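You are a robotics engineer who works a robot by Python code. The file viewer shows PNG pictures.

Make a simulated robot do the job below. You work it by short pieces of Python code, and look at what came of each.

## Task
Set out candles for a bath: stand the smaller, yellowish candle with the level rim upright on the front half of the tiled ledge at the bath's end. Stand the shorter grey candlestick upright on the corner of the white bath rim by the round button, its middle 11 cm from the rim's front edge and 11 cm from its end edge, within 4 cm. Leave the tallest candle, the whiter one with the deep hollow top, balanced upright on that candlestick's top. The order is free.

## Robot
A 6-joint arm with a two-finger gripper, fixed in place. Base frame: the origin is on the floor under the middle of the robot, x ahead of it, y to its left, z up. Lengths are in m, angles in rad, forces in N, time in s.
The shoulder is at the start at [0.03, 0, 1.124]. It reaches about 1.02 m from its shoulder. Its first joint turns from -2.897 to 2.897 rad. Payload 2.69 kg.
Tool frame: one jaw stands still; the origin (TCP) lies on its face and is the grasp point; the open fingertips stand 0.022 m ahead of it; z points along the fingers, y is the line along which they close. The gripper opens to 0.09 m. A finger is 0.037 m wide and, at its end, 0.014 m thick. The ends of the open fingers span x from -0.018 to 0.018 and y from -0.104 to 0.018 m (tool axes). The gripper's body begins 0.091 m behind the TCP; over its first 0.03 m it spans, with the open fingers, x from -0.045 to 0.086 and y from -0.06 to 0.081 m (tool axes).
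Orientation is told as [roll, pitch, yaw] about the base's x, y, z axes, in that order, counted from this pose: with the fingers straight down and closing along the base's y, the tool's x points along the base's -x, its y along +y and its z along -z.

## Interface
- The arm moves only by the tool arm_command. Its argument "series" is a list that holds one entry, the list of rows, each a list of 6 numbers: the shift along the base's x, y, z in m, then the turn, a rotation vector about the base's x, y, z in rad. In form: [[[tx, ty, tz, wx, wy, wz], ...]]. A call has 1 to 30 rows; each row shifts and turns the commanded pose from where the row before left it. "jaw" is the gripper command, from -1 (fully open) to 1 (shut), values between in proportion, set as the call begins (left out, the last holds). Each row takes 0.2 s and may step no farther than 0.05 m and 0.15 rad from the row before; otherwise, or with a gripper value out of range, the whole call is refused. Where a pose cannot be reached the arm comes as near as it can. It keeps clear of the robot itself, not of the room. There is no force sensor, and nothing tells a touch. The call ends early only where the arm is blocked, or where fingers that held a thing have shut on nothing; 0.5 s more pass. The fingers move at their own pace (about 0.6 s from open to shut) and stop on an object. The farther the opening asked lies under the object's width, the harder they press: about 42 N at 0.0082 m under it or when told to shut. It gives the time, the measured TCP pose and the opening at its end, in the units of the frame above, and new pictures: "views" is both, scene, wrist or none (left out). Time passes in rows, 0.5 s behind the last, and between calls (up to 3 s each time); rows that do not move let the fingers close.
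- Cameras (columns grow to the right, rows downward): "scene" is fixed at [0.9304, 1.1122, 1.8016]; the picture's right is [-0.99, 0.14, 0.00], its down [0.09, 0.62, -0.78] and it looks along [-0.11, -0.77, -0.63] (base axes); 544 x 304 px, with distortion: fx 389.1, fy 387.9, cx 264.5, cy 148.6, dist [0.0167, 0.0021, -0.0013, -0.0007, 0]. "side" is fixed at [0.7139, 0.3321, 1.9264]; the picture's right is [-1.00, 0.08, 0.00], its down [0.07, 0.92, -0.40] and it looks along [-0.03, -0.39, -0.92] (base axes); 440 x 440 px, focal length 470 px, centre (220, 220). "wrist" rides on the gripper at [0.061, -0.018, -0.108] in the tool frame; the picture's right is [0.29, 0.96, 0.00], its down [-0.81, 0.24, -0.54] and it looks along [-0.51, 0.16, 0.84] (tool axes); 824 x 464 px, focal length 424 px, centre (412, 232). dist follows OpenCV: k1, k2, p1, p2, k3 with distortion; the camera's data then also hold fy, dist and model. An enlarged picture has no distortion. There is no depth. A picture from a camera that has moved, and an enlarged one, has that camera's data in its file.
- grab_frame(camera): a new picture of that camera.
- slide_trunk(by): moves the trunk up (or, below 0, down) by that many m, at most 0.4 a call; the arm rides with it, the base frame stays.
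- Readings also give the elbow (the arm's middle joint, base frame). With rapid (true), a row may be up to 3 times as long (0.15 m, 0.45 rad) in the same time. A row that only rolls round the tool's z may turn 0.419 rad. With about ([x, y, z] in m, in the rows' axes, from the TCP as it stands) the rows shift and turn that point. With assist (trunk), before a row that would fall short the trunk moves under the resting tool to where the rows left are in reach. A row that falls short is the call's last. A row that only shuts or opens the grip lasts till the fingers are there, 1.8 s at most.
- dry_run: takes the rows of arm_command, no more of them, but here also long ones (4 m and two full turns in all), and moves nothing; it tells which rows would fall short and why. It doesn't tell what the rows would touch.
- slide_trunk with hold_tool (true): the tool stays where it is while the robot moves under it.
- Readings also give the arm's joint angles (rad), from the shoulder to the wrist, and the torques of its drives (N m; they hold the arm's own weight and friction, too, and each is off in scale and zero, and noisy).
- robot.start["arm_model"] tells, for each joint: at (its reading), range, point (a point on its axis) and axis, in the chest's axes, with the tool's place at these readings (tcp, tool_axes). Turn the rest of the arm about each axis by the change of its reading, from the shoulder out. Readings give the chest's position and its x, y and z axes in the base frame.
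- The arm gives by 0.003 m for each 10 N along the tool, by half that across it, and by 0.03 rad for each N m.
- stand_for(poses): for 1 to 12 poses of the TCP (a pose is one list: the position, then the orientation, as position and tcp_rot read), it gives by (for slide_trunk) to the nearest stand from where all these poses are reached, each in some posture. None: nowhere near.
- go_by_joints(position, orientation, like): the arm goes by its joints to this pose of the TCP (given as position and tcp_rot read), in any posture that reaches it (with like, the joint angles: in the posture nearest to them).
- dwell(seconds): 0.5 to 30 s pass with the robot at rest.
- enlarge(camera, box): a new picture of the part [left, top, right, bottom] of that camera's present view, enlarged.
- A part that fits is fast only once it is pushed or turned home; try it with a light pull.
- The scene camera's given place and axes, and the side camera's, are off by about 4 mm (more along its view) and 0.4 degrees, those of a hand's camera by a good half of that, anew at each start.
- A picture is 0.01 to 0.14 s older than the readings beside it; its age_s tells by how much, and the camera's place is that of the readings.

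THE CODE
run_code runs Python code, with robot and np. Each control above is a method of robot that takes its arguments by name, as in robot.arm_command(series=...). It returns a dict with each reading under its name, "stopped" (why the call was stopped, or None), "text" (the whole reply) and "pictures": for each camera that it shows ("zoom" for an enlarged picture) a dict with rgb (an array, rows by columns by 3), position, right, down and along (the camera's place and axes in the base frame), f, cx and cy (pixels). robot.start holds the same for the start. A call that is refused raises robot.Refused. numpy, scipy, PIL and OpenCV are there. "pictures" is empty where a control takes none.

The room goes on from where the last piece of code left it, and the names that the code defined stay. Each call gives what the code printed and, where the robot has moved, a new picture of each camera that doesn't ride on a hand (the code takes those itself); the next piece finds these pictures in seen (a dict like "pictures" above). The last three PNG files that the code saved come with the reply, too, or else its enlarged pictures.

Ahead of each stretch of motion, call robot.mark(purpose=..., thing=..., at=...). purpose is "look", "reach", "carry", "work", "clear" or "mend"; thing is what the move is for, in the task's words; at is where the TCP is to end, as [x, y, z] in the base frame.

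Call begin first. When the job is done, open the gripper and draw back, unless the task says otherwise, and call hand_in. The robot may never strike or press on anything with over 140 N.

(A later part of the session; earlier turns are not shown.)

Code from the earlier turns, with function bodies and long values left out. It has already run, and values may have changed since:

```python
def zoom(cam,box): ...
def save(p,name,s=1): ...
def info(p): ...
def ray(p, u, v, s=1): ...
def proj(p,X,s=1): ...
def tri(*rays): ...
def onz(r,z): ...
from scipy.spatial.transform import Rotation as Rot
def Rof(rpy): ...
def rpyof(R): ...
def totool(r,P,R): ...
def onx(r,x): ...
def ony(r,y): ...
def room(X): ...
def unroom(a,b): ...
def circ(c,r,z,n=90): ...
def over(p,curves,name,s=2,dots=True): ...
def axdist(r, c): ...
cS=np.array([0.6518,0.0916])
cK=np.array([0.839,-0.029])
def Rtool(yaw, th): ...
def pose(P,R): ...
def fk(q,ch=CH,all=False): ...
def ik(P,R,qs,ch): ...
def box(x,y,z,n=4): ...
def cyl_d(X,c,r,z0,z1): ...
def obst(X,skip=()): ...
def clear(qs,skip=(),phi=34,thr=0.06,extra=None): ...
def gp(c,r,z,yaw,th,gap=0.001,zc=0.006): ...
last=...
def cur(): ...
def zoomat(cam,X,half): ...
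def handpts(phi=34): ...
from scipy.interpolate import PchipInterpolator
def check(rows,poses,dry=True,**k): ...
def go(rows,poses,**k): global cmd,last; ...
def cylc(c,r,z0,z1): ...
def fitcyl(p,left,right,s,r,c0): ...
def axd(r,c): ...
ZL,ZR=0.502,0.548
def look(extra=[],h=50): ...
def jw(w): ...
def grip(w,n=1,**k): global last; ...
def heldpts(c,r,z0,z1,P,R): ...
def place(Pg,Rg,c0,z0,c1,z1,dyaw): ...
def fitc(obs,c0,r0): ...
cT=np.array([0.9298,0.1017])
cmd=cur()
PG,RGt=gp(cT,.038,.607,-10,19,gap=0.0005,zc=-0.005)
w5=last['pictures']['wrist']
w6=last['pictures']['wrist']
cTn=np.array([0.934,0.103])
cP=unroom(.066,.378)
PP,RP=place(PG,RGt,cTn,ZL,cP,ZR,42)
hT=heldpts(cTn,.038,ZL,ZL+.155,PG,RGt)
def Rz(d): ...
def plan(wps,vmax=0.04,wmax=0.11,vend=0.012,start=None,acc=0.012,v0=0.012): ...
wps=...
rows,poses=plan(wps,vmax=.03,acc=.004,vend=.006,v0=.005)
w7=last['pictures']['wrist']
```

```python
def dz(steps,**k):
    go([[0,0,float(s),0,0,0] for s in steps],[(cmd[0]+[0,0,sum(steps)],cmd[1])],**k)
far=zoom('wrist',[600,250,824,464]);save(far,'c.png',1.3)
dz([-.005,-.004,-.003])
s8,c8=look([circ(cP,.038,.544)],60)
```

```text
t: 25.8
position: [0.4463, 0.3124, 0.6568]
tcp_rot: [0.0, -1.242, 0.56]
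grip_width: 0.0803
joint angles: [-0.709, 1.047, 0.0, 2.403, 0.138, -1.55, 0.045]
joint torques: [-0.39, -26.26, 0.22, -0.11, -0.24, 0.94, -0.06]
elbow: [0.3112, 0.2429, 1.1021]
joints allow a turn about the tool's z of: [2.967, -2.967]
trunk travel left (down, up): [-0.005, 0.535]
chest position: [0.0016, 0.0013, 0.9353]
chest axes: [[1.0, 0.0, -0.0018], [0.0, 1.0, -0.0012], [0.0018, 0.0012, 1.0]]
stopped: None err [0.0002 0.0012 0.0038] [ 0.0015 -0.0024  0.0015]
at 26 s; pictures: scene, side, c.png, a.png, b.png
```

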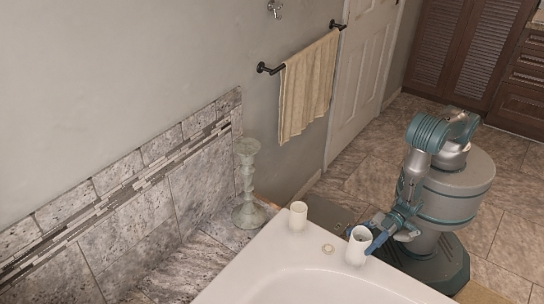

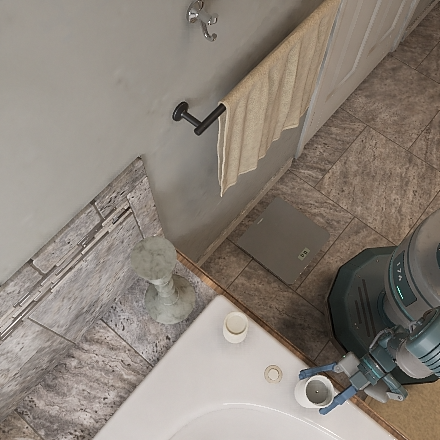

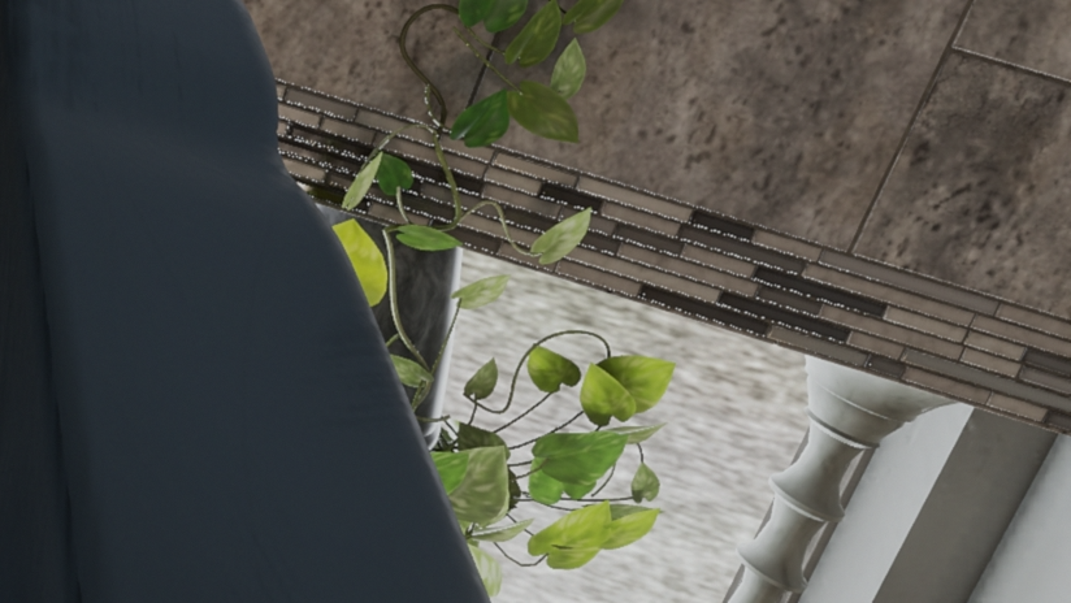

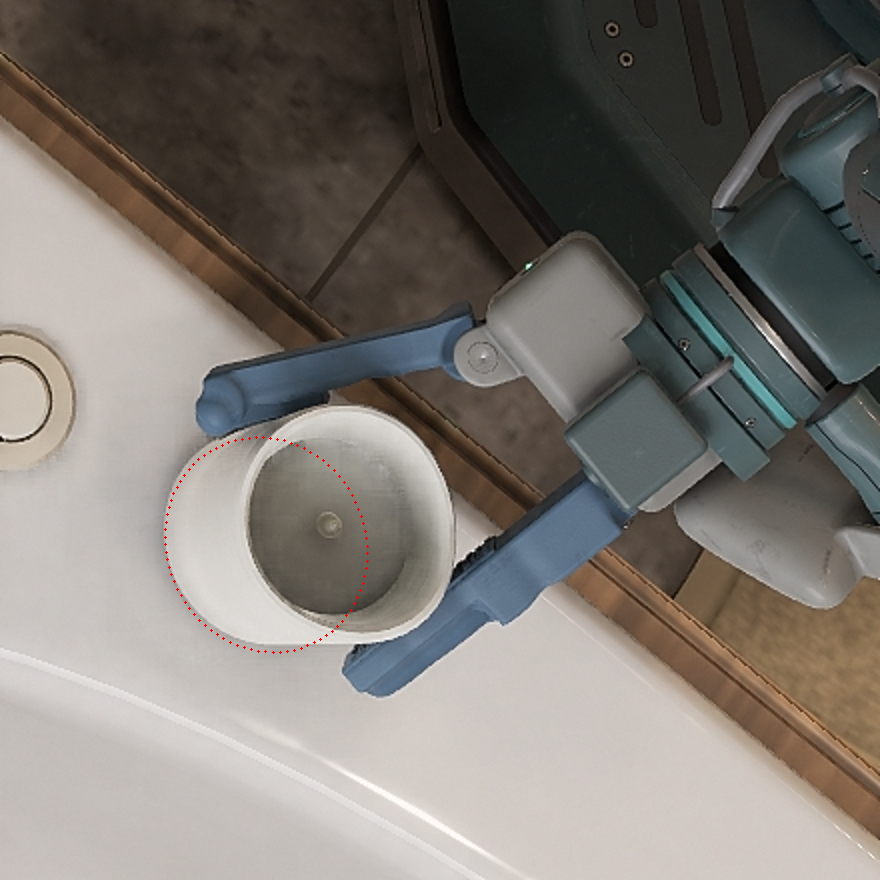

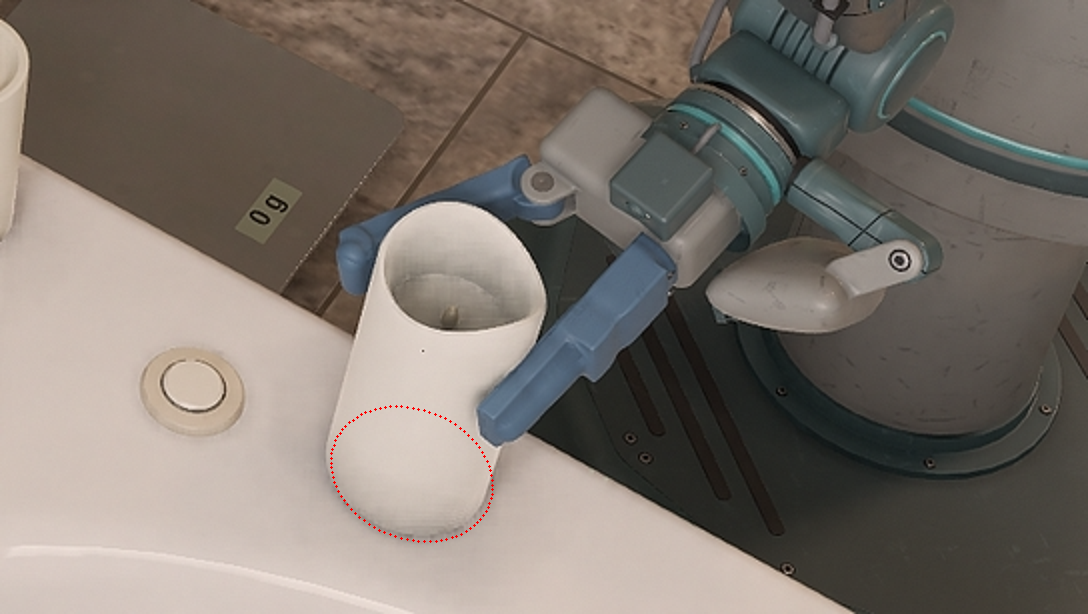

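```python
ZL=0.501;ZR=0.551
def Rt3(yaw,th,roll): return Rtool(yaw,th)@Rot.from_euler('z',roll,degrees=True).as_matrix()
fp=np.array([[x,0,z] for x in np.linspace(-.015,.015,7) for z in np.linspace(-.04,.02,121)])
def mpad(d):
    m=np.array([[x,-.0899+.0154*k,-.0069-.0241*k] for x in np.linspace(-.0145,.0135,7) for k in np.linspace(0,1,60)])
    pv=np.array([-.0475,-.083]);c,sn=np.cos(d),np.sin(d);m[:,1:]=(m[:,1:]-pv)@np.array([[c,sn],[-sn,c]]).T+pv;return m
from scipy.optimize import brentq
def contact(r,th,roll,xc,Wt,N=42):
    R=Rt3(0,th,roll);F=fp@R.T
    yc=brentq(lambda y:np.linalg.norm(F[:,:2]-[xc,y],axis=1).min()-r,-.06,-.02);c=np.array([xc,yc])
    df=np.linalg.norm(F[:,:2]-c,axis=1);ok=df<r+2e-5
    d=brentq(lambda d:np.linalg.norm((mpad(d)@R.T)[:,:2]-c,axis=1).min()-r,-.2,.6);Mv=mpad(d)@R.T;m=Mv[np.argmin(np.linalg.norm(Mv[:,:2]-c,axis=1))]
    f=F[ok][np.argmin(abs(F[ok][:,2]-m[2]))]
    nm=(c-m[:2])/r;nf=(c-f[:2])/r;w=np.arccos(-nm@nf);v=(m[2]-f[2])/np.linalg.norm(m[:2]-f[:2])
    low=(handpts()['body']@R.T)[:,2].min()
    return dict(yc=round(yc,4),close=round(np.degrees(d),1),wedge=round(np.degrees(w),1),hm=round(m[2],4),hf=round(f[2],4),need=round(np.hypot(np.tan(w/2),abs(v)+Wt/2/N),3),low=round(low,4))
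print(contact(.038,19,0,.002,5.5,22));print(contact(.038,19,0,-.002,5.5))
for th in (20,24,28):
  for roll in (0,4,7):
    for xc in (-.003,-.012):
      print(th,roll,xc,{k:float(v) for k,v in contact(.0345,th,roll,xc,3.9).items()})
```

```text
{'yc': -0.038, 'close': np.float64(6.6), 'wedge': np.float64(28.6), 'hm': np.float64(0.0206), 'hf': np.float64(0.0155), 'need': np.float64(0.321), 'low': np.float64(-0.0467)}
{'yc': -0.038, 'close': np.float64(4.8), 'wedge': np.float64(31.0), 'hm': np.float64(0.0224), 'hf': np.float64(0.017), 'need': np.float64(0.311), 'low': np.float64(-0.0467)}
20 0 -0.003 {'yc': -0.0345, 'close': 10.5, 'wedge': 24.4, 'hm': 0.0215, 'hf': 0.0173, 'need': 0.242, 'low': -0.0442}
20 0 -0.012 {'yc': -0.0345, 'close': 7.3, 'wedge': 16.9, 'hm': 0.0232, 'hf': 0.0206, 'need': 0.171, 'low': -0.0442}
20 4 -0.003 {'yc': -0.0355, 'close': 10.9, 'wedge': 20.9, 'hm': 0.0164, 'hf': 0.0166, 'need': 0.191, 'low': -0.047}
20 4 -0.012 {'yc': -0.0355, 'close': 7.5, 'wedge': 16.4, 'hm': 0.0187, 'hf': 0.0199, 'need': 0.157, 'low': -0.047}
20 7 -0.003 {'yc': -0.0363, 'close': 11.0, 'wedge': 21.6, 'hm': 0.0127, 'hf': 0.0166, 'need': 0.216, 'low': -0.0487}
20 7 -0.012 {'yc': -0.0363, 'close': 7.6, 'wedge': 18.6, 'hm': 0.0153, 'hf': 0.0198, 'need': 0.198, 'low': -0.0487}
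24 0 -0.003 {'yc': -0.0345, 'close': 9.9, 'wedge': 25.9, 'hm': 0.0236, 'hf': 0.0182, 'need': 0.263, 'low': -0.0342}
24 0 -0.012 {'yc': -0.0345, 'close': 6.9, 'wedge': 14.8, 'hm': 0.0247, 'hf': 0.0222, 'need': 0.154, 'low': -0.0342}
24 4 -0.003 {'yc': -0.0355, 'close': 10.5, 'wedge': 26.1, 'hm': 0.0185, 'hf': 0.0181, 'need': 0.238, 'low': -0.0369}
24 4 -0.012 {'yc': -0.0355, 'close': 7.1, 'wedge': 14.2, 'hm': 0.0203, 'hf': 0.0212, 'need': 0.138, 'low': -0.0369}
24 7 -0.003 {'yc': -0.0363, 'close': 10.7, 'wedge': 22.7, 'hm': 0.0145, 'hf': 0.0173, 'need': 0.219, 'low': -0.0386}
24 7 -0.012 {'yc': -0.0363, 'close': 7.2, 'wedge': 16.7, 'hm': 0.017, 'hf': 0.0211, 'need': 0.182, 'low': -0.0386}
28 0 -0.003 {'yc': -0.0345, 'close': 9.2, 'wedge': 26.2, 'hm': 0.0256, 'hf': 0.0191, 'need': 0.273, 'low': -0.0241}
28 0 -0.012 {'yc': -0.0345, 'close': 6.5, 'wedge': 11.6, 'hm': 0.0261, 'hf': 0.0238, 'need': 0.129, 'low': -0.0241}
28 4 -0.003 {'yc': -0.0355, 'close': 9.9, 'wedge': 26.9, 'hm': 0.0206, 'hf': 0.0191, 'need': 0.249, 'low': -0.0266}
28 4 -0.012 {'yc': -0.0355, 'close': 6.8, 'wedge': 12.3, 'hm': 0.0218, 'hf': 0.0228, 'need': 0.124, 'low': -0.0266}
28 7 -0.003 {'yc': -0.0363, 'close': 10.3, 'wedge': 23.3, 'hm': 0.0166, 'hf': 0.0178, 'need': 0.216, 'low': -0.0283}
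28 7 -0.012 {'yc': -0.0363, 'close': 6.9, 'wedge': 15.3, 'hm': 0.0186, 'hf': 0.0228, 'need': 0.172, 'low': -0.0283}
at 26 s; pictures: none, as the robot has not moved
```

```python
robot.mark(purpose='clear',thing='tallest candle',at=[float(x) for x in PP+[0,0,.09]])
dz([.002,.001],jaw=-1,views='wrist');w9=last['pictures']['wrist']
world=dict(tall=(cP,ZR),small=(cS,ZR),stick=(cK,ZL))
s9,c9=look(cylc(cP,.038,.544,.694),60);over(w9,cylc(cP,.038,.65,.697),'c.png',1.5)
cS=np.array([0.650,0.0915])
def gp3(c,r,z,yaw,th,roll=0,gap=0.001,xc=0.):
    y=np.radians(yaw);f=np.array([np.cos(y),np.sin(y)]);l=np.array([-np.sin(y),np.cos(y)])
    return np.r_[np.array(c)+l*(r+gap)-f*xc,z],Rt3(yaw,th,roll)
YS=20
PS,RS=gp3(cS,.0345,ZR+.082,YS,30,2,.001,-.011)
preS=gp3(cS,.0345,ZR+.082+.035,YS,30,2,.006,.03)
wps=[gp3(cP,.038,.69,32,21,0,.004,.008),gp3(cP,.038,.76,31,26,0,.0,.008),(np.array([.50,.21,.765]),Rt3(26,29,1)),(np.array([.565,.13,.72]),RS),preS]
rows,poses=plan(wps,v0=.008,acc=.008);check(rows,poses)
r2,p2=plan([(PS,RS)],start=preS);check(r2,p2,dry=False)
```

```text
t: 26.6
position: [0.4461, 0.3115, 0.6555]
tcp_rot: [0.0, -1.24, 0.562]
grip_width: 0.0901
joint angles: [-0.707, 1.049, 0.0, 2.405, 0.136, -1.552, 0.044]
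joint torques: [-0.74, -32.99, 0.13, -1.02, 0.25, -1.57, 0.01]
elbow: [0.3112, 0.24, 1.1024]
joints allow a turn about the tool's z of: [2.967, -2.967]
trunk travel left (down, up): [-0.005, 0.535]
chest position: [0.0032, 0.0015, 0.9355]
chest axes: [[1.0, 0.0, -0.0025], [0.0, 1.0, -0.0017], [0.0025, 0.0017, 1.0]]
stopped: None err [ 0.      0.0003 -0.0005] [ 0.0004 -0.0007  0.0035]
15 rows; ikerr 0.0 qend [-0.13  0.89  0.    2.23 -0.23 -1.02  0.04] maxdq [0.11 0.15 0.   0.06 0.08 0.18 0.02] q5 -1.54 -1.01
{('fix', 'tall'): (-0.001, 0), ('fix', 'small'): (0.007, 15), ('mov', 'tall'): (0.006, 2), ('mov', 'small'): (0.026, 15), ('body', 'tall'): (0.04, 0)}
every row is in reach
4 rows; ikerr 0.0 qend [-0.14  1.    0.    2.07 -0.22 -0.97  0.05] maxdq [0.   0.04 0.   0.06 0.   0.02 0.  ] q5 -1.02 -0.97
{('fix', 'small'): (0.001, 4), ('fix', 'rim'): (0.055, 4), ('mov', 'small'): (0.004, 4), ('body', 'tall'): (0.051, 3), ('body', 'small'): (0.037, 4)}
at 27 s; pictures: scene, side, a.png, b.png, c.png
```

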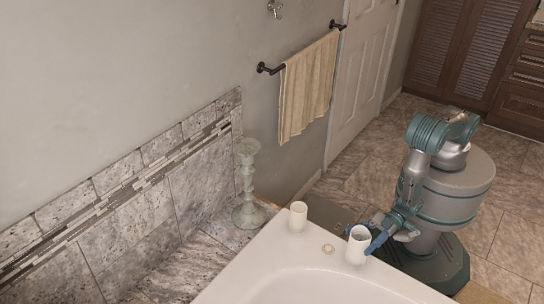

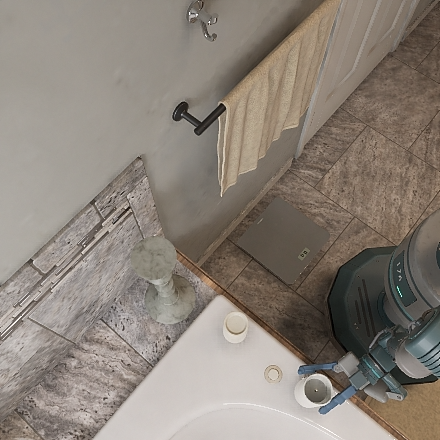

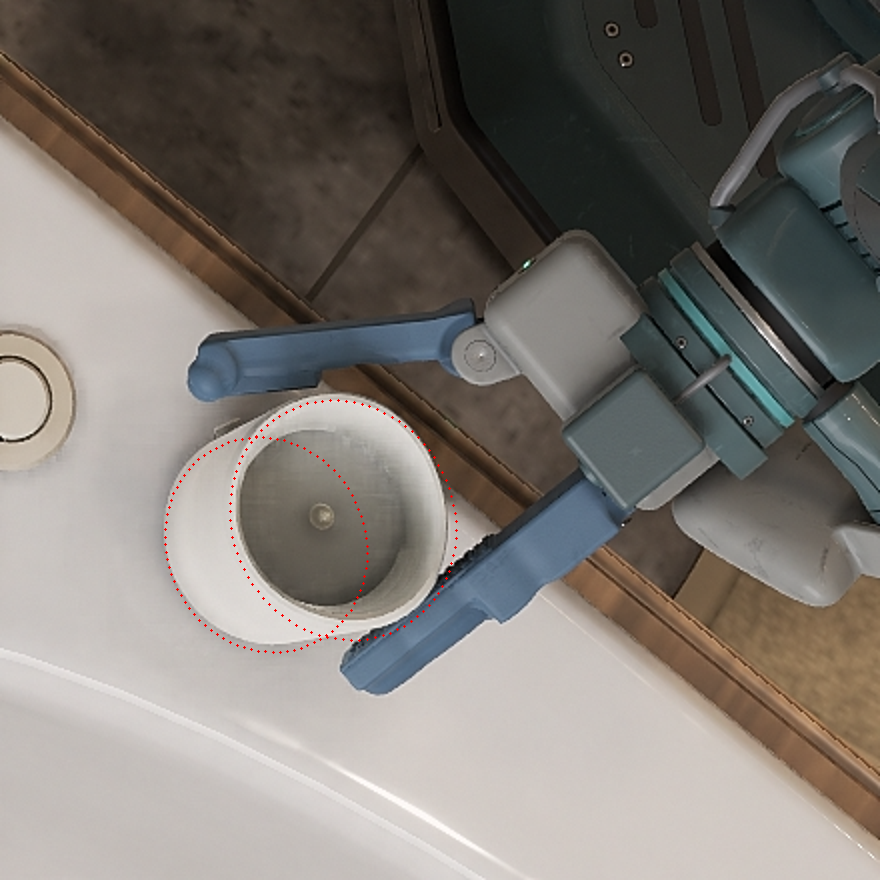

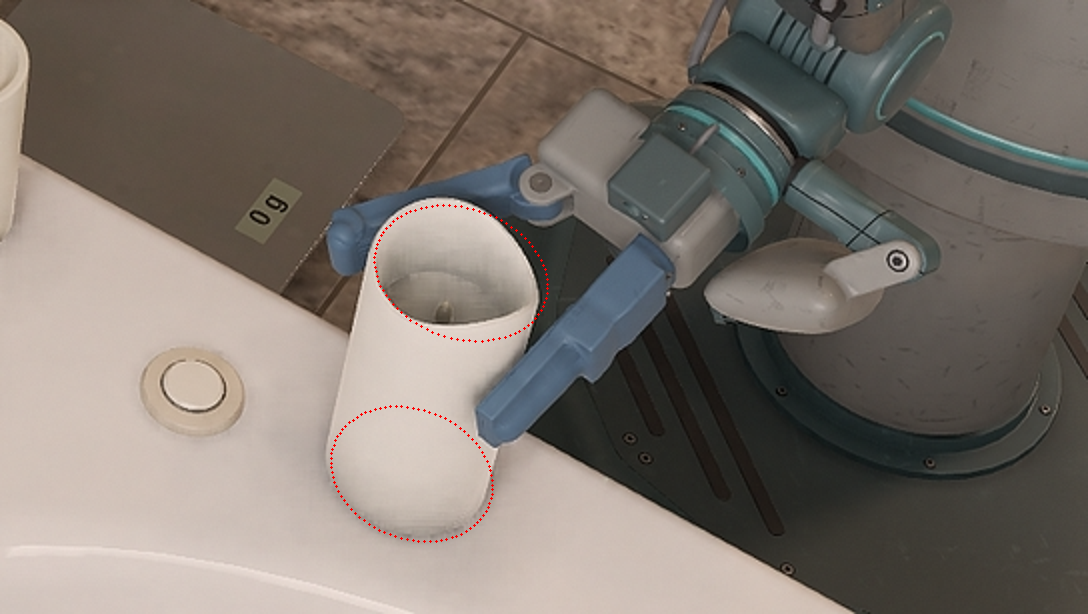

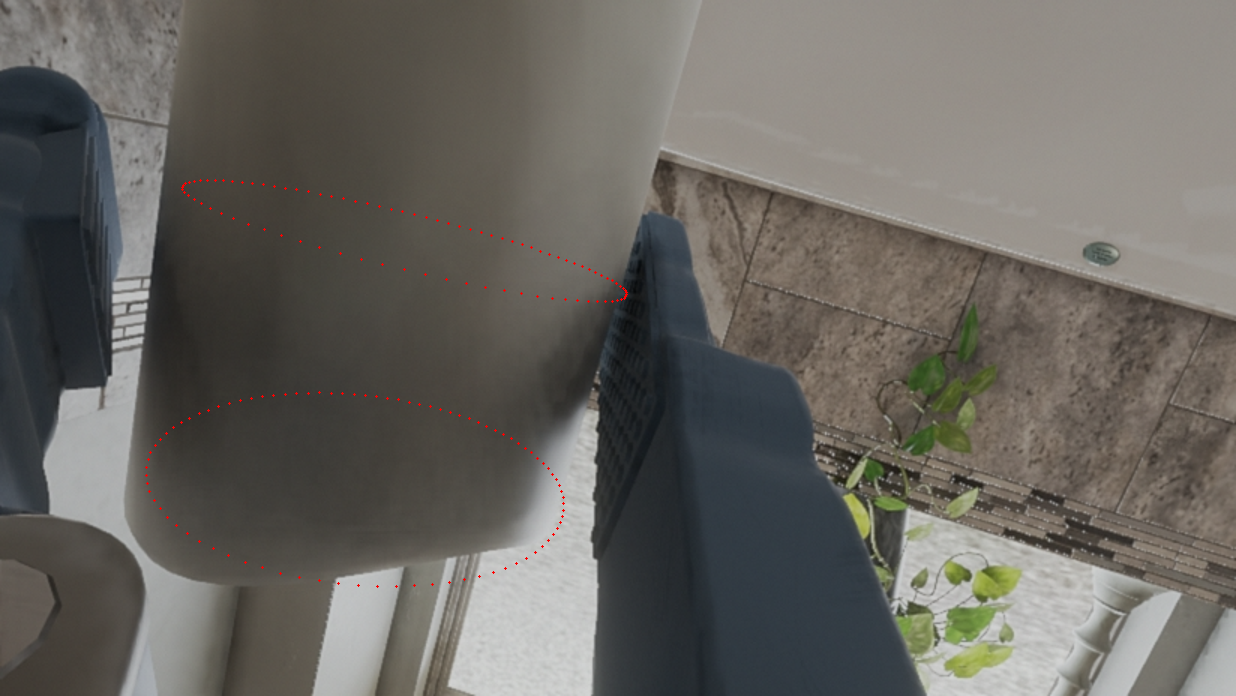

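```python
cP2,res=fitcyl(w9,[(183,5),(130,450)],[(700,5),(642,210)],1.5,.038,cP);print(cP2,res)
cP2=cP2+0.0015*np.array([np.cos(.56),np.sin(.56)]);world['tall']=(cP2,ZR);ZR=0.550
PS,RS=gp3(cS,.0345,ZR+.082,YS,30,2,.001,-.011)
preS=gp3(cS,.0345,ZR+.082+.035,YS,30,2,.006,.03)
wps=[gp3(cP2,.038,.685,32,21,0,.004,.008),gp3(cP2,.038,.76,31,26,0,.002,.008),(np.array([.50,.21,.765]),Rt3(26,29,1)),(np.array([.565,.13,.72]),RS),preS]
rows,poses=plan(wps,v0=.008,acc=.008);check(rows,poses)
robot.mark(purpose='reach',thing='smaller yellowish candle',at=[float(x) for x in PS])
go(rows,poses,views='wrist');w10=last['pictures']['wrist']
s10,c10=look([],55);over(w10,cylc(cS,.0345,ZR+.06,ZR+.116),'c.png',1.5)
```

```text
[0.4642 0.2773] [ 0.0001 -0.0001 -0.      0.    ]
15 rows; ikerr 0.0 qend [-0.13  0.89  0.    2.23 -0.23 -1.03  0.04] maxdq [0.11 0.15 0.   0.06 0.08 0.17 0.02] q5 -1.54 -1.01
{('fix', 'tall'): (0.0, 0), ('fix', 'small'): (0.007, 15), ('mov', 'tall'): (0.005, 0), ('mov', 'small'): (0.026, 15), ('body', 'tall'): (0.04, 0)}
every row is in reach
t: 29.9
position: [0.6074, 0.1188, 0.6668]
tcp_rot: [0.067, -1.045, 0.281]
grip_width: 0.0901
joint angles: [-0.124, 0.888, 0.0, 2.238, -0.232, -1.035, 0.042]
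joint torques: [0.32, -34.5, 0.07, -3.92, -0.07, -1.38, -0.1]
elbow: [0.3691, 0.0427, 1.1592]
joints allow a turn about the tool's z of: [2.967, -2.967]
trunk travel left (down, up): [-0.005, 0.535]
chest position: [0.0039, 0.001, 0.9362]
chest axes: [[1.0, 0.0, -0.0033], [0.0, 1.0, -0.0004], [0.0033, 0.0004, 1.0]]
stopped: None err [-0.0006 -0.0005 -0.0002] [0.0029 0.002  0.0074]
at 30 s; pictures: scene, side, a.png, b.png, c.png
```

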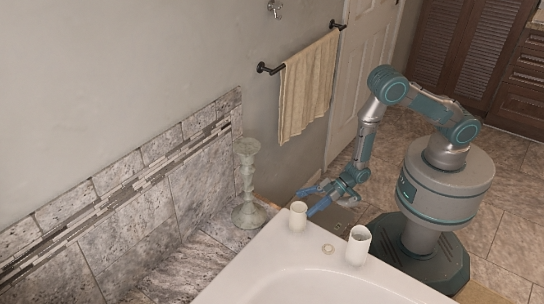

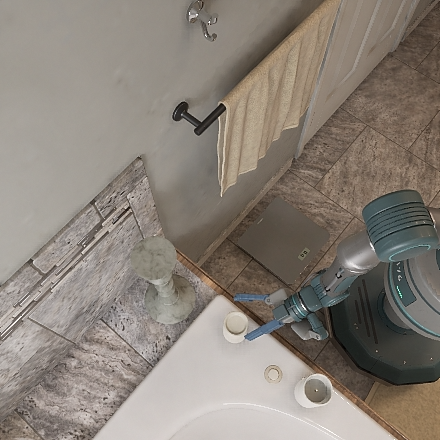

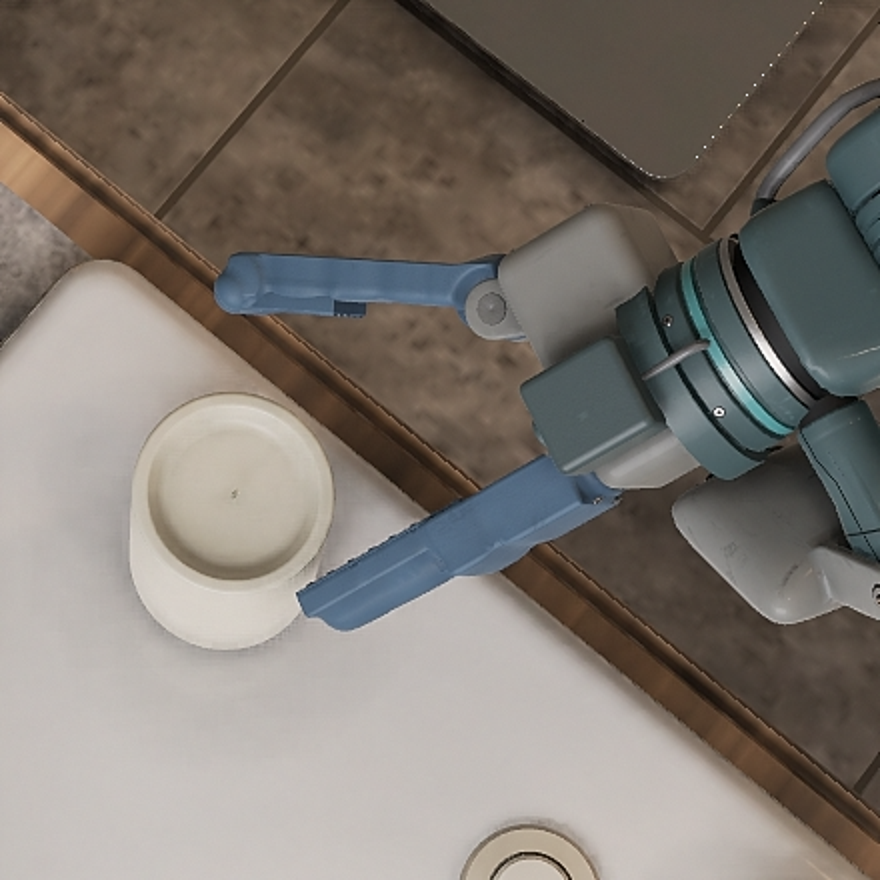

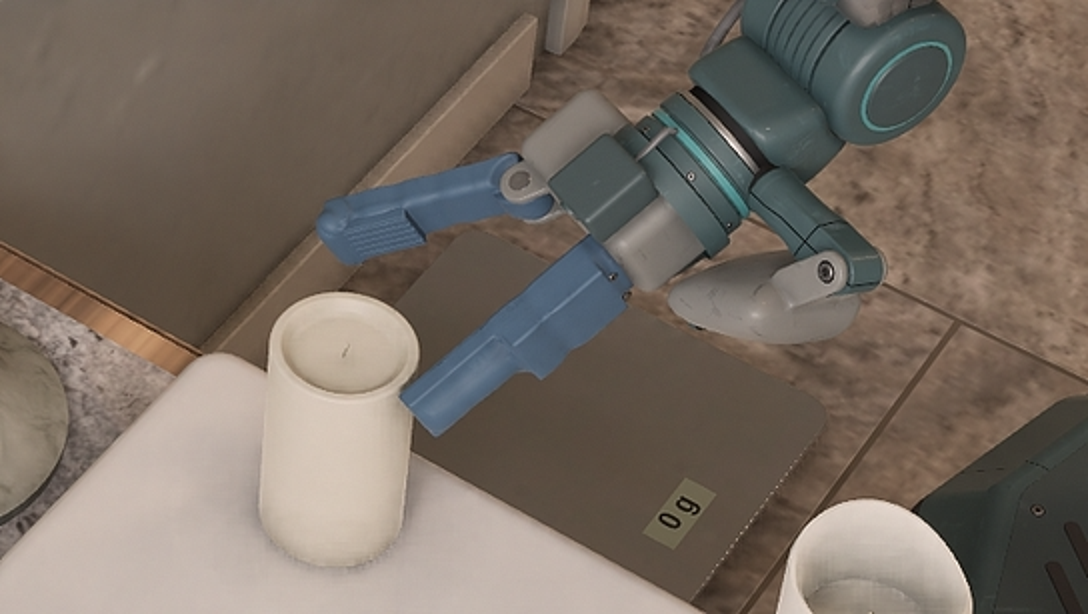

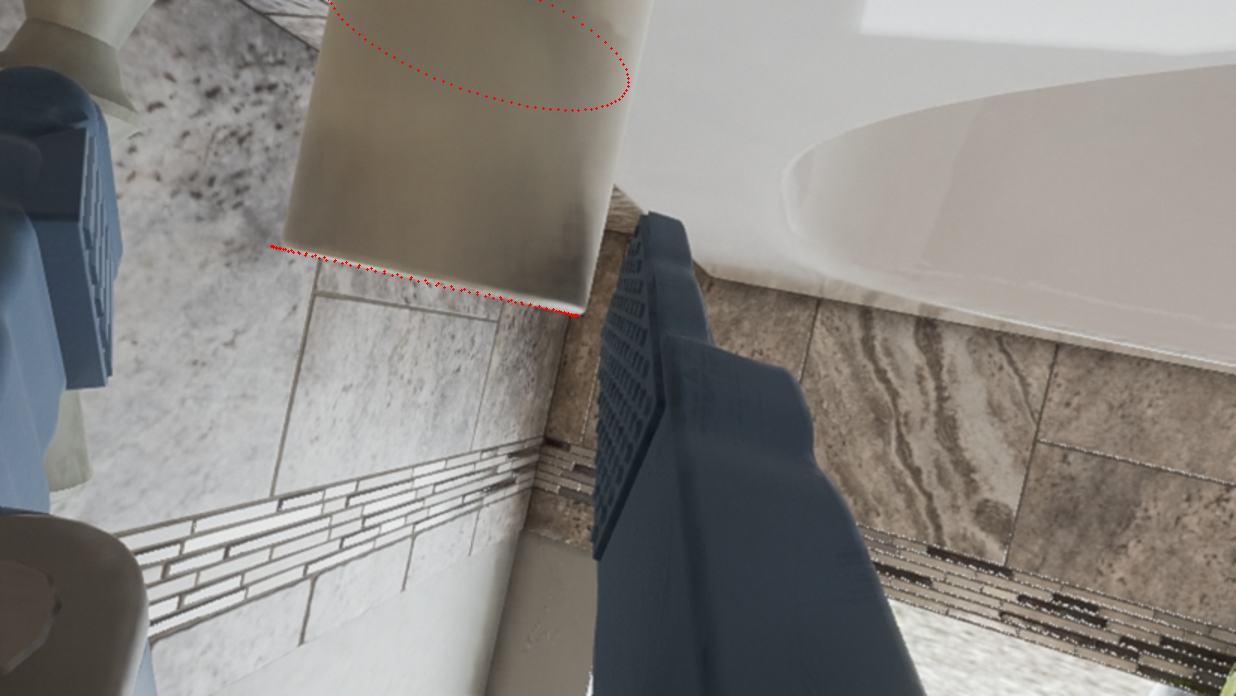

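```python
c,res=fitcyl(w10,[(329,10),(284,235)],[(652,5),(585,300)],1.5,.0343,cS);print(c,res)
cS=np.array([0.6505,0.093]) if np.linalg.norm(c-[.6505,.093])>.003 else c
world['small']=(cS,ZR)
PS,RS=gp3(cS,.0345,ZR+.082,YS,30,2,.0005,-.012)
mid=gp3(cS,.0345,ZR+.090,YS,30,2,.003,-.001)
rows,poses=plan([mid,(PS,RS)],vend=.006);check(rows,poses)
robot.mark(purpose='reach',thing='smaller yellowish candle',at=[float(x) for x in PS])
go(rows,poses,views='wrist');w11=last['pictures']['wrist']
s11,c11=look([],55);over(w11,cylc(cS,.0345,ZR+.06,ZR+.116),'c.png',1.5)
```

```text
[0.6501 0.093 ] [ 0.0002 -0.0002  0.0002 -0.0002]
5 rows; ikerr 0.0 qend [-0.14  1.    0.    2.06 -0.22 -0.97  0.05] maxdq [0.01 0.03 0.   0.05 0.   0.02 0.  ] q5 -1.03 -0.97
{('fix', 'small'): (0.0, 5), ('fix', 'rim'): (0.055, 5), ('mov', 'small'): (0.003, 5), ('body', 'tall'): (0.047, 3), ('body', 'small'): (0.035, 5)}
every row is in reach
t: 31.2
position: [0.6492, 0.1306, 0.6325]
tcp_rot: [0.065, -1.045, 0.281]
grip_width: 0.0901
joint angles: [-0.14, 0.991, 0.0, 2.077, -0.225, -0.979, 0.056]
joint torques: [-0.24, -37.73, 0.05, -3.96, -0.03, -1.24, -0.03]
elbow: [0.389, 0.0505, 1.1242]
joints allow a turn about the tool's z of: [2.967, -2.967]
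trunk travel left (down, up): [-0.005, 0.535]
chest position: [0.0041, 0.001, 0.9362]
chest axes: [[1.0, 0.0, -0.0035], [0.0, 1.0, -0.0004], [0.0035, 0.0004, 1.0]]
stopped: None err [-0.0002  0.0006  0.0005] [0.0019 0.0017 0.0057]
at 31 s; pictures: scene, side, a.png, b.png, c.png
```

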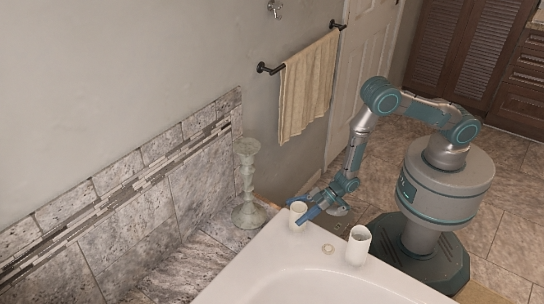

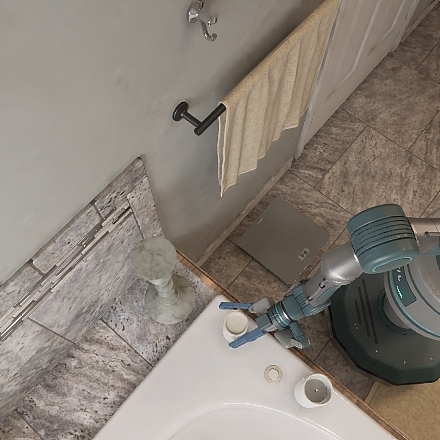

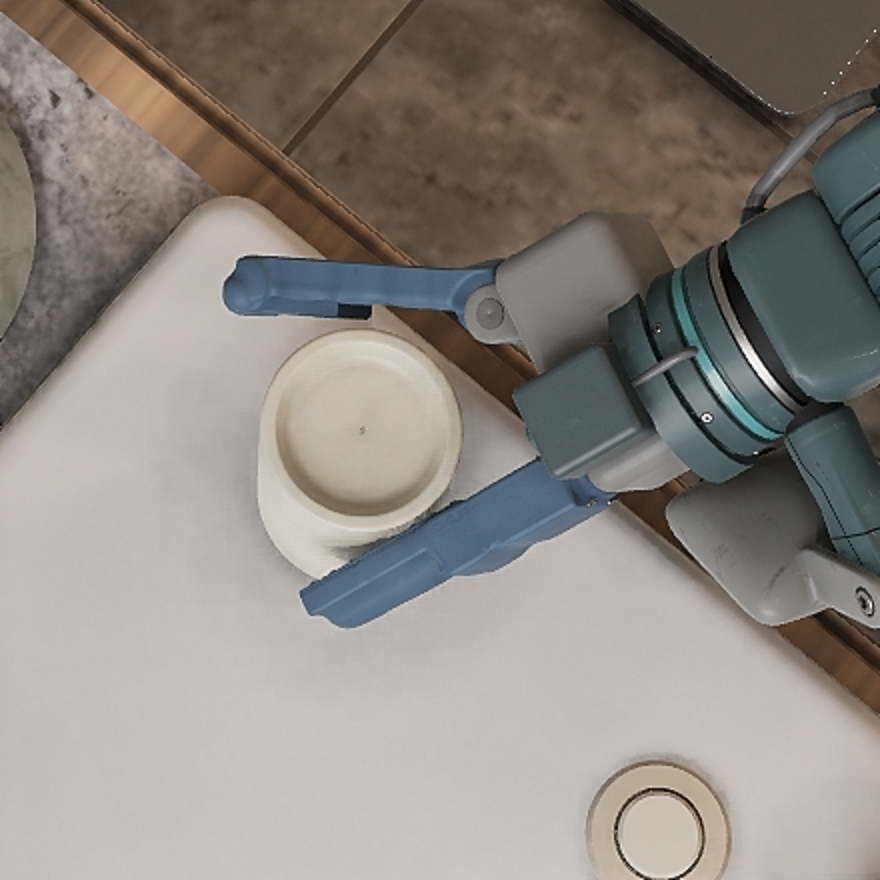

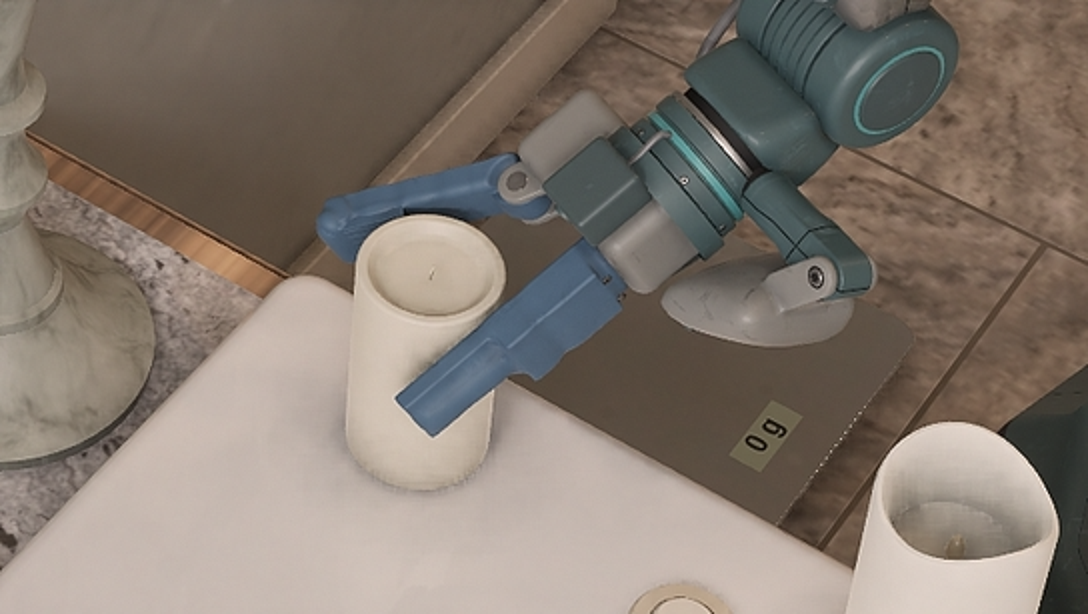

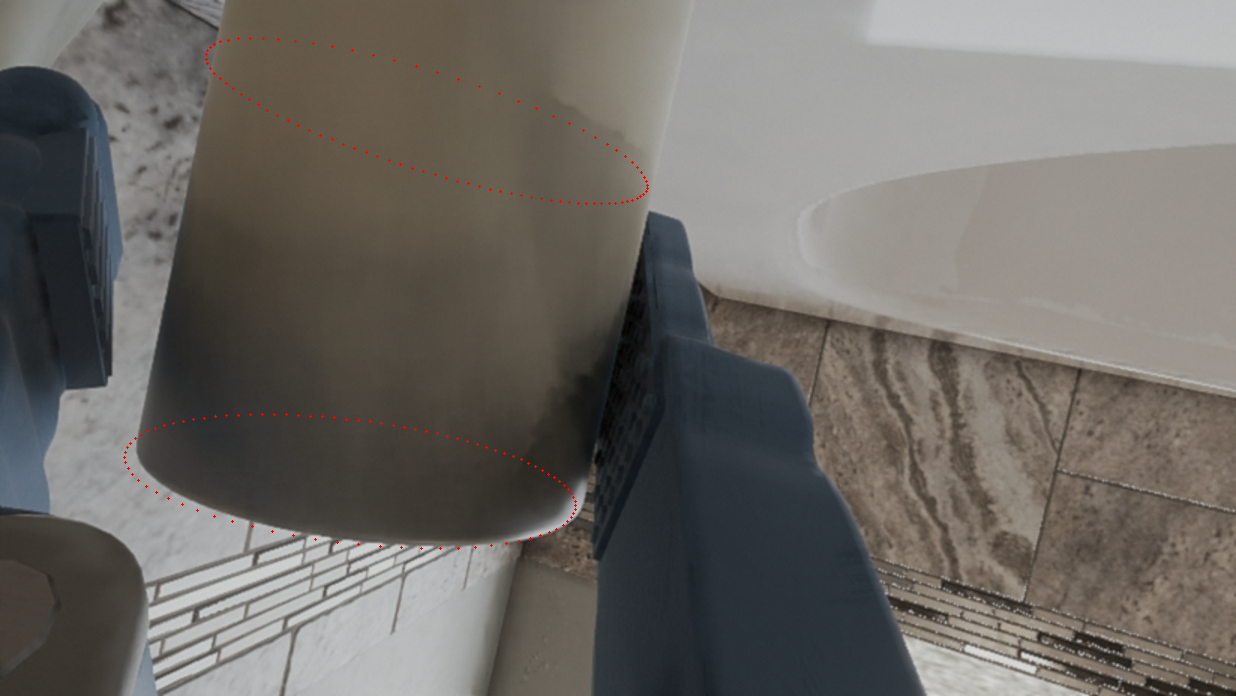

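```python
grip(0.058,n=3,views='wrist');w12=last['pictures']['wrist'];PgS,RgS=cur()
cL=np.array([0.933,0.103])
PL,RL=place(PS,RS,cS+[.002,.001],ZR,cL,ZL,-20)
if 0.068<last['grip_width']<0.086:
    robot.mark(purpose='carry',thing='smaller yellowish candle',at=[float(x) for x in PL])
    dz([.004,.006,.005],views='wrist');w13=last['pictures']['wrist']
    s13,c13=look([],55);save(np.vstack([w11['rgb']//2+w12['rgb']//2,w12['rgb']//2+w13['rgb']//2]),'c.png',1.2)
```

```text
t: 32.4
position: [0.6489, 0.1306, 0.6326]
tcp_rot: [0.064, -1.044, 0.282]
grip_width: 0.0737
joint angles: [-0.14, 0.991, 0.0, 2.079, -0.225, -0.979, 0.054]
joint torques: [-1.87, -35.58, 0.17, -3.54, -0.52, -0.92, 0.0]
elbow: [0.389, 0.0505, 1.1242]
joints allow a turn about the tool's z of: [2.967, -2.967]
trunk travel left (down, up): [-0.005, 0.535]
chest position: [0.0039, 0.0009, 0.9362]
chest axes: [[1.0, 0.0, -0.0033], [0.0, 1.0, -0.0003], [0.0033, 0.0003, 1.0]] None
t: 33.5
position: [0.6487, 0.1325, 0.6476]
tcp_rot: [0.072, -1.045, 0.272]
grip_width: 0.0737
joint angles: [-0.141, 0.955, 0.0, 2.098, -0.227, -0.962, 0.065]
joint torques: [0.46, -40.31, 0.28, -5.41, -0.02, -2.24, -0.14]
elbow: [0.3795, 0.0506, 1.137]
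joints allow a turn about the tool's z of: [2.793, -2.967]
trunk travel left (down, up): [-0.005, 0.535]
chest position: [0.0042, 0.0011, 0.9362]
chest axes: [[1.0, 0.0, -0.0037], [0.0, 1.0, -0.0005], [0.0037, 0.0005, 1.0]]
stopped: None err [-0.0007  0.0025  0.0006] [0.0053 0.0027 0.0027]
at 33 s; pictures: scene, side, a.png, b.png, c.png
```

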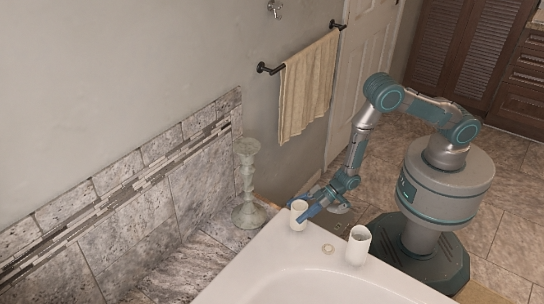

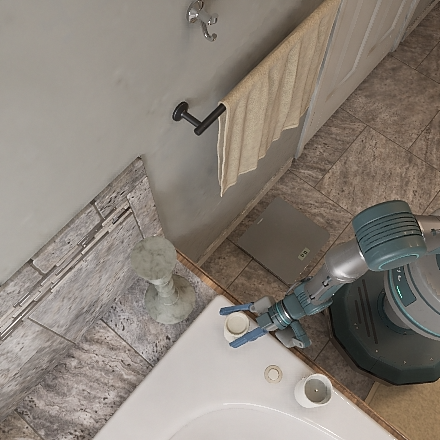

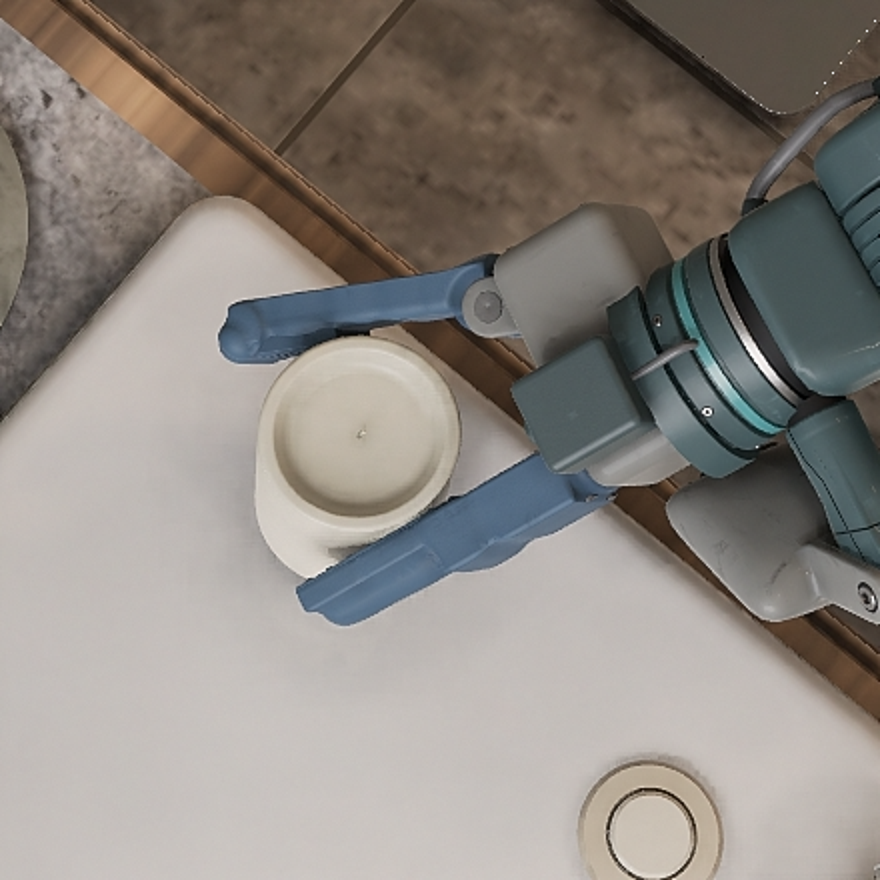

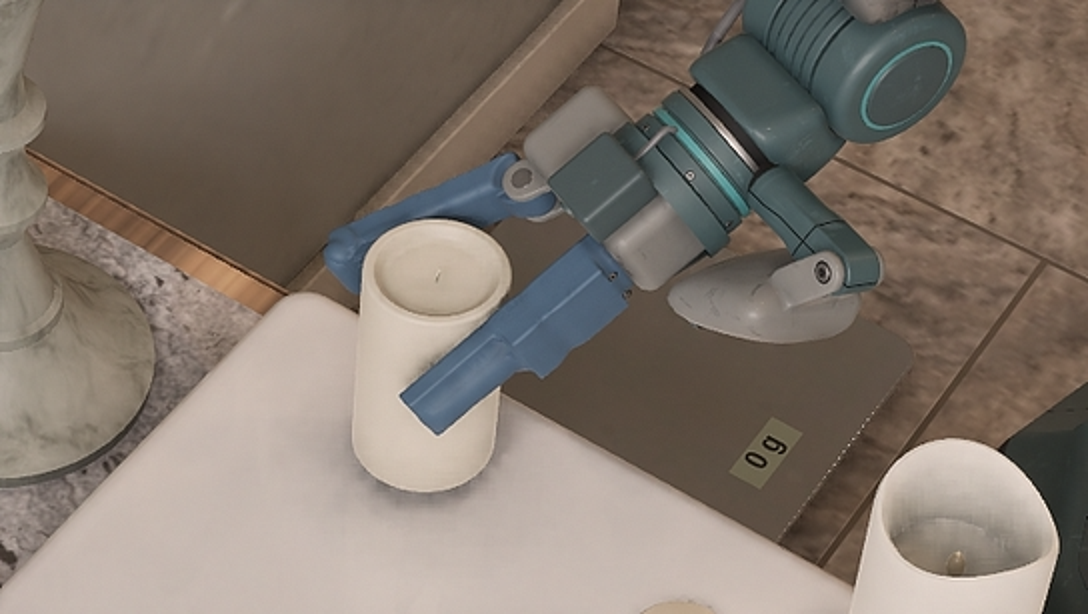

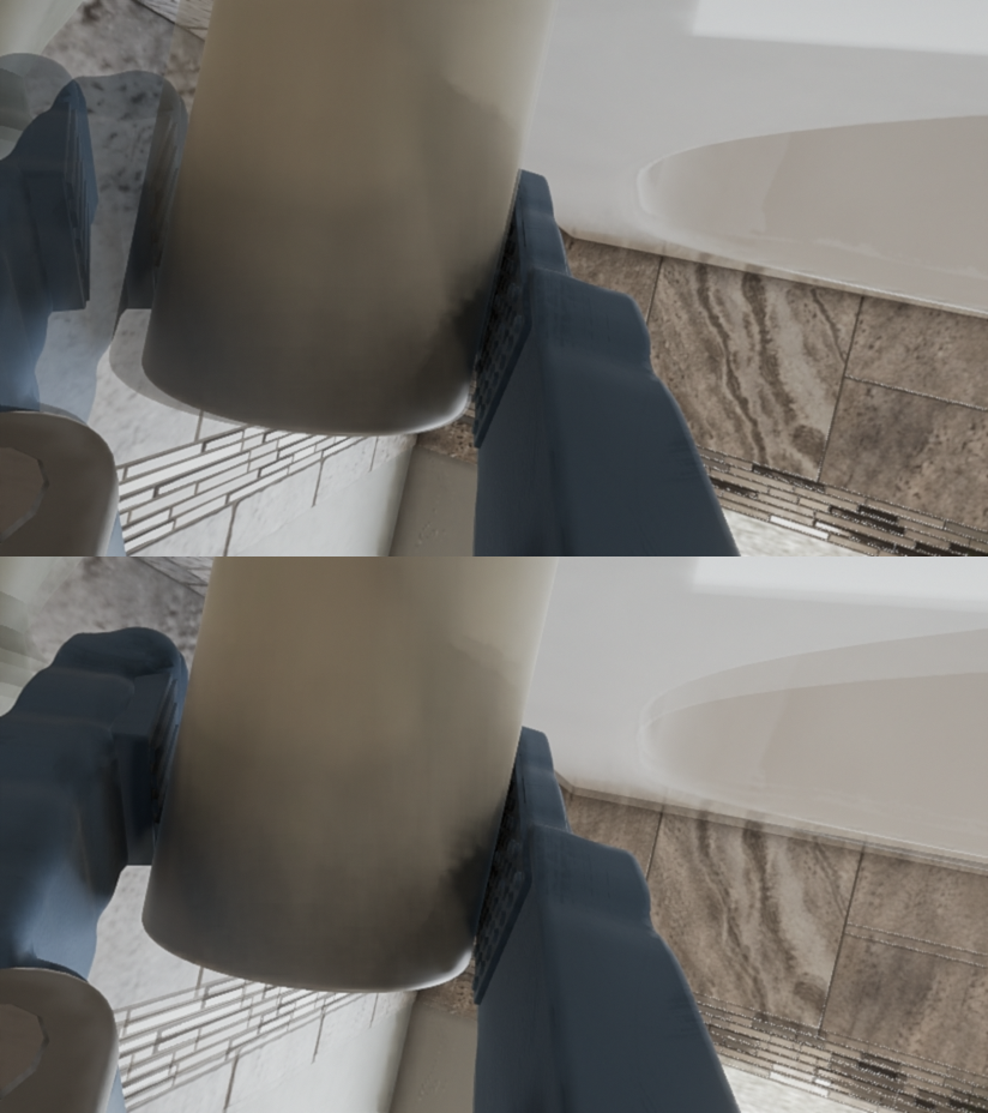

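```python
cSn=cS+[.001,.002]
hS=heldpts(cSn,.0345,ZR,ZR+.116,PS,RS)
PL,RL=place(PS,RS,cSn,ZR,cL,ZL,-19)
RL=Rot.from_euler('x',0.7,degrees=True).as_matrix()@RL
wps=[(np.array([.72,.15,.668]),Rz(-7)@RS),(np.array([.86,.152,.668]),Rz(-17)@RS),(PL+[-.006,.002,.07],RL),(PL+[0,0,.010],RL)]
rows,poses=plan(wps,vmax=.035,acc=.006,vend=.006,v0=.008);check(rows,poses,skip=('small',),extra=hS,phi=24)
```

```text
16 rows; ikerr 0.0 qend [-0.18  1.51  0.    0.76  0.69 -0.22 -0.55] maxdq [0.02 0.07 0.   0.15 0.12 0.08 0.13] q5 -0.95 -0.22
{('fix', 'rim'): (0.047, 16), ('mov', 'stick'): (0.055, 8), ('body', 'tall'): (0.036, 3), ('body', 'rim'): (0.022, 16), ('held', 'stick'): (0.051, 14), ('held', 'rim'): (0.015, 0), ('held', 'ledge'): (0.009, 16)}
every row is in reach
at 33 s; pictures: scene, side
```

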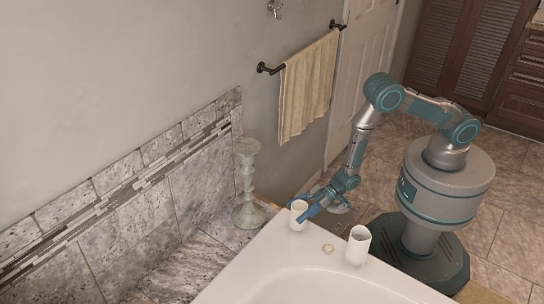

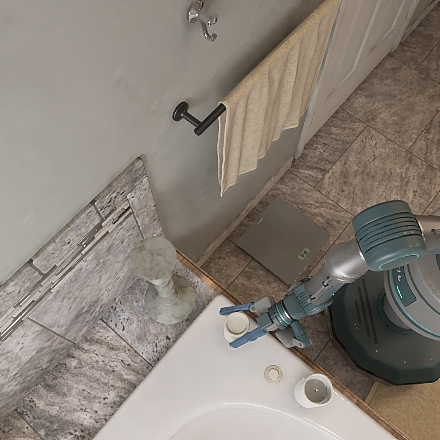

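```python
robot.mark(purpose='carry',thing='smaller yellowish candle',at=[float(x) for x in PL])
go(rows,poses,views='wrist');w14=last['pictures']['wrist']
s14,c14=look([circ(cL+[.004,.001],.0345,.496)],55);save(w14['rgb']//2+w13['rgb']//2,'c.png',1.2)
```

```text
t: 37.7
position: [0.942, 0.1392, 0.593]
tcp_rot: [0.088, -1.042, -0.07]
grip_width: 0.0737
joint angles: [-0.183, 1.482, 0.0, 0.806, 0.611, -0.23, -0.469]
joint torques: [-1.06, -57.23, 0.18, -11.08, -0.5, -1.97, -0.21]
elbow: [0.4314, 0.0756, 0.9332]
joints allow a turn about the tool's z of: [3.491, -2.443]
trunk travel left (down, up): [-0.005, 0.535]
chest position: [0.0043, 0.0015, 0.935]
chest axes: [[1.0, 0.0, -0.0049], [0.0, 1.0, -0.0008], [0.0049, 0.0008, 1.0]]
stopped: None err [-0.0008  0.0026  0.    ] [0.0019 0.0032 0.0062]
at 38 s; pictures: scene, side, a.png, b.png, c.png
```

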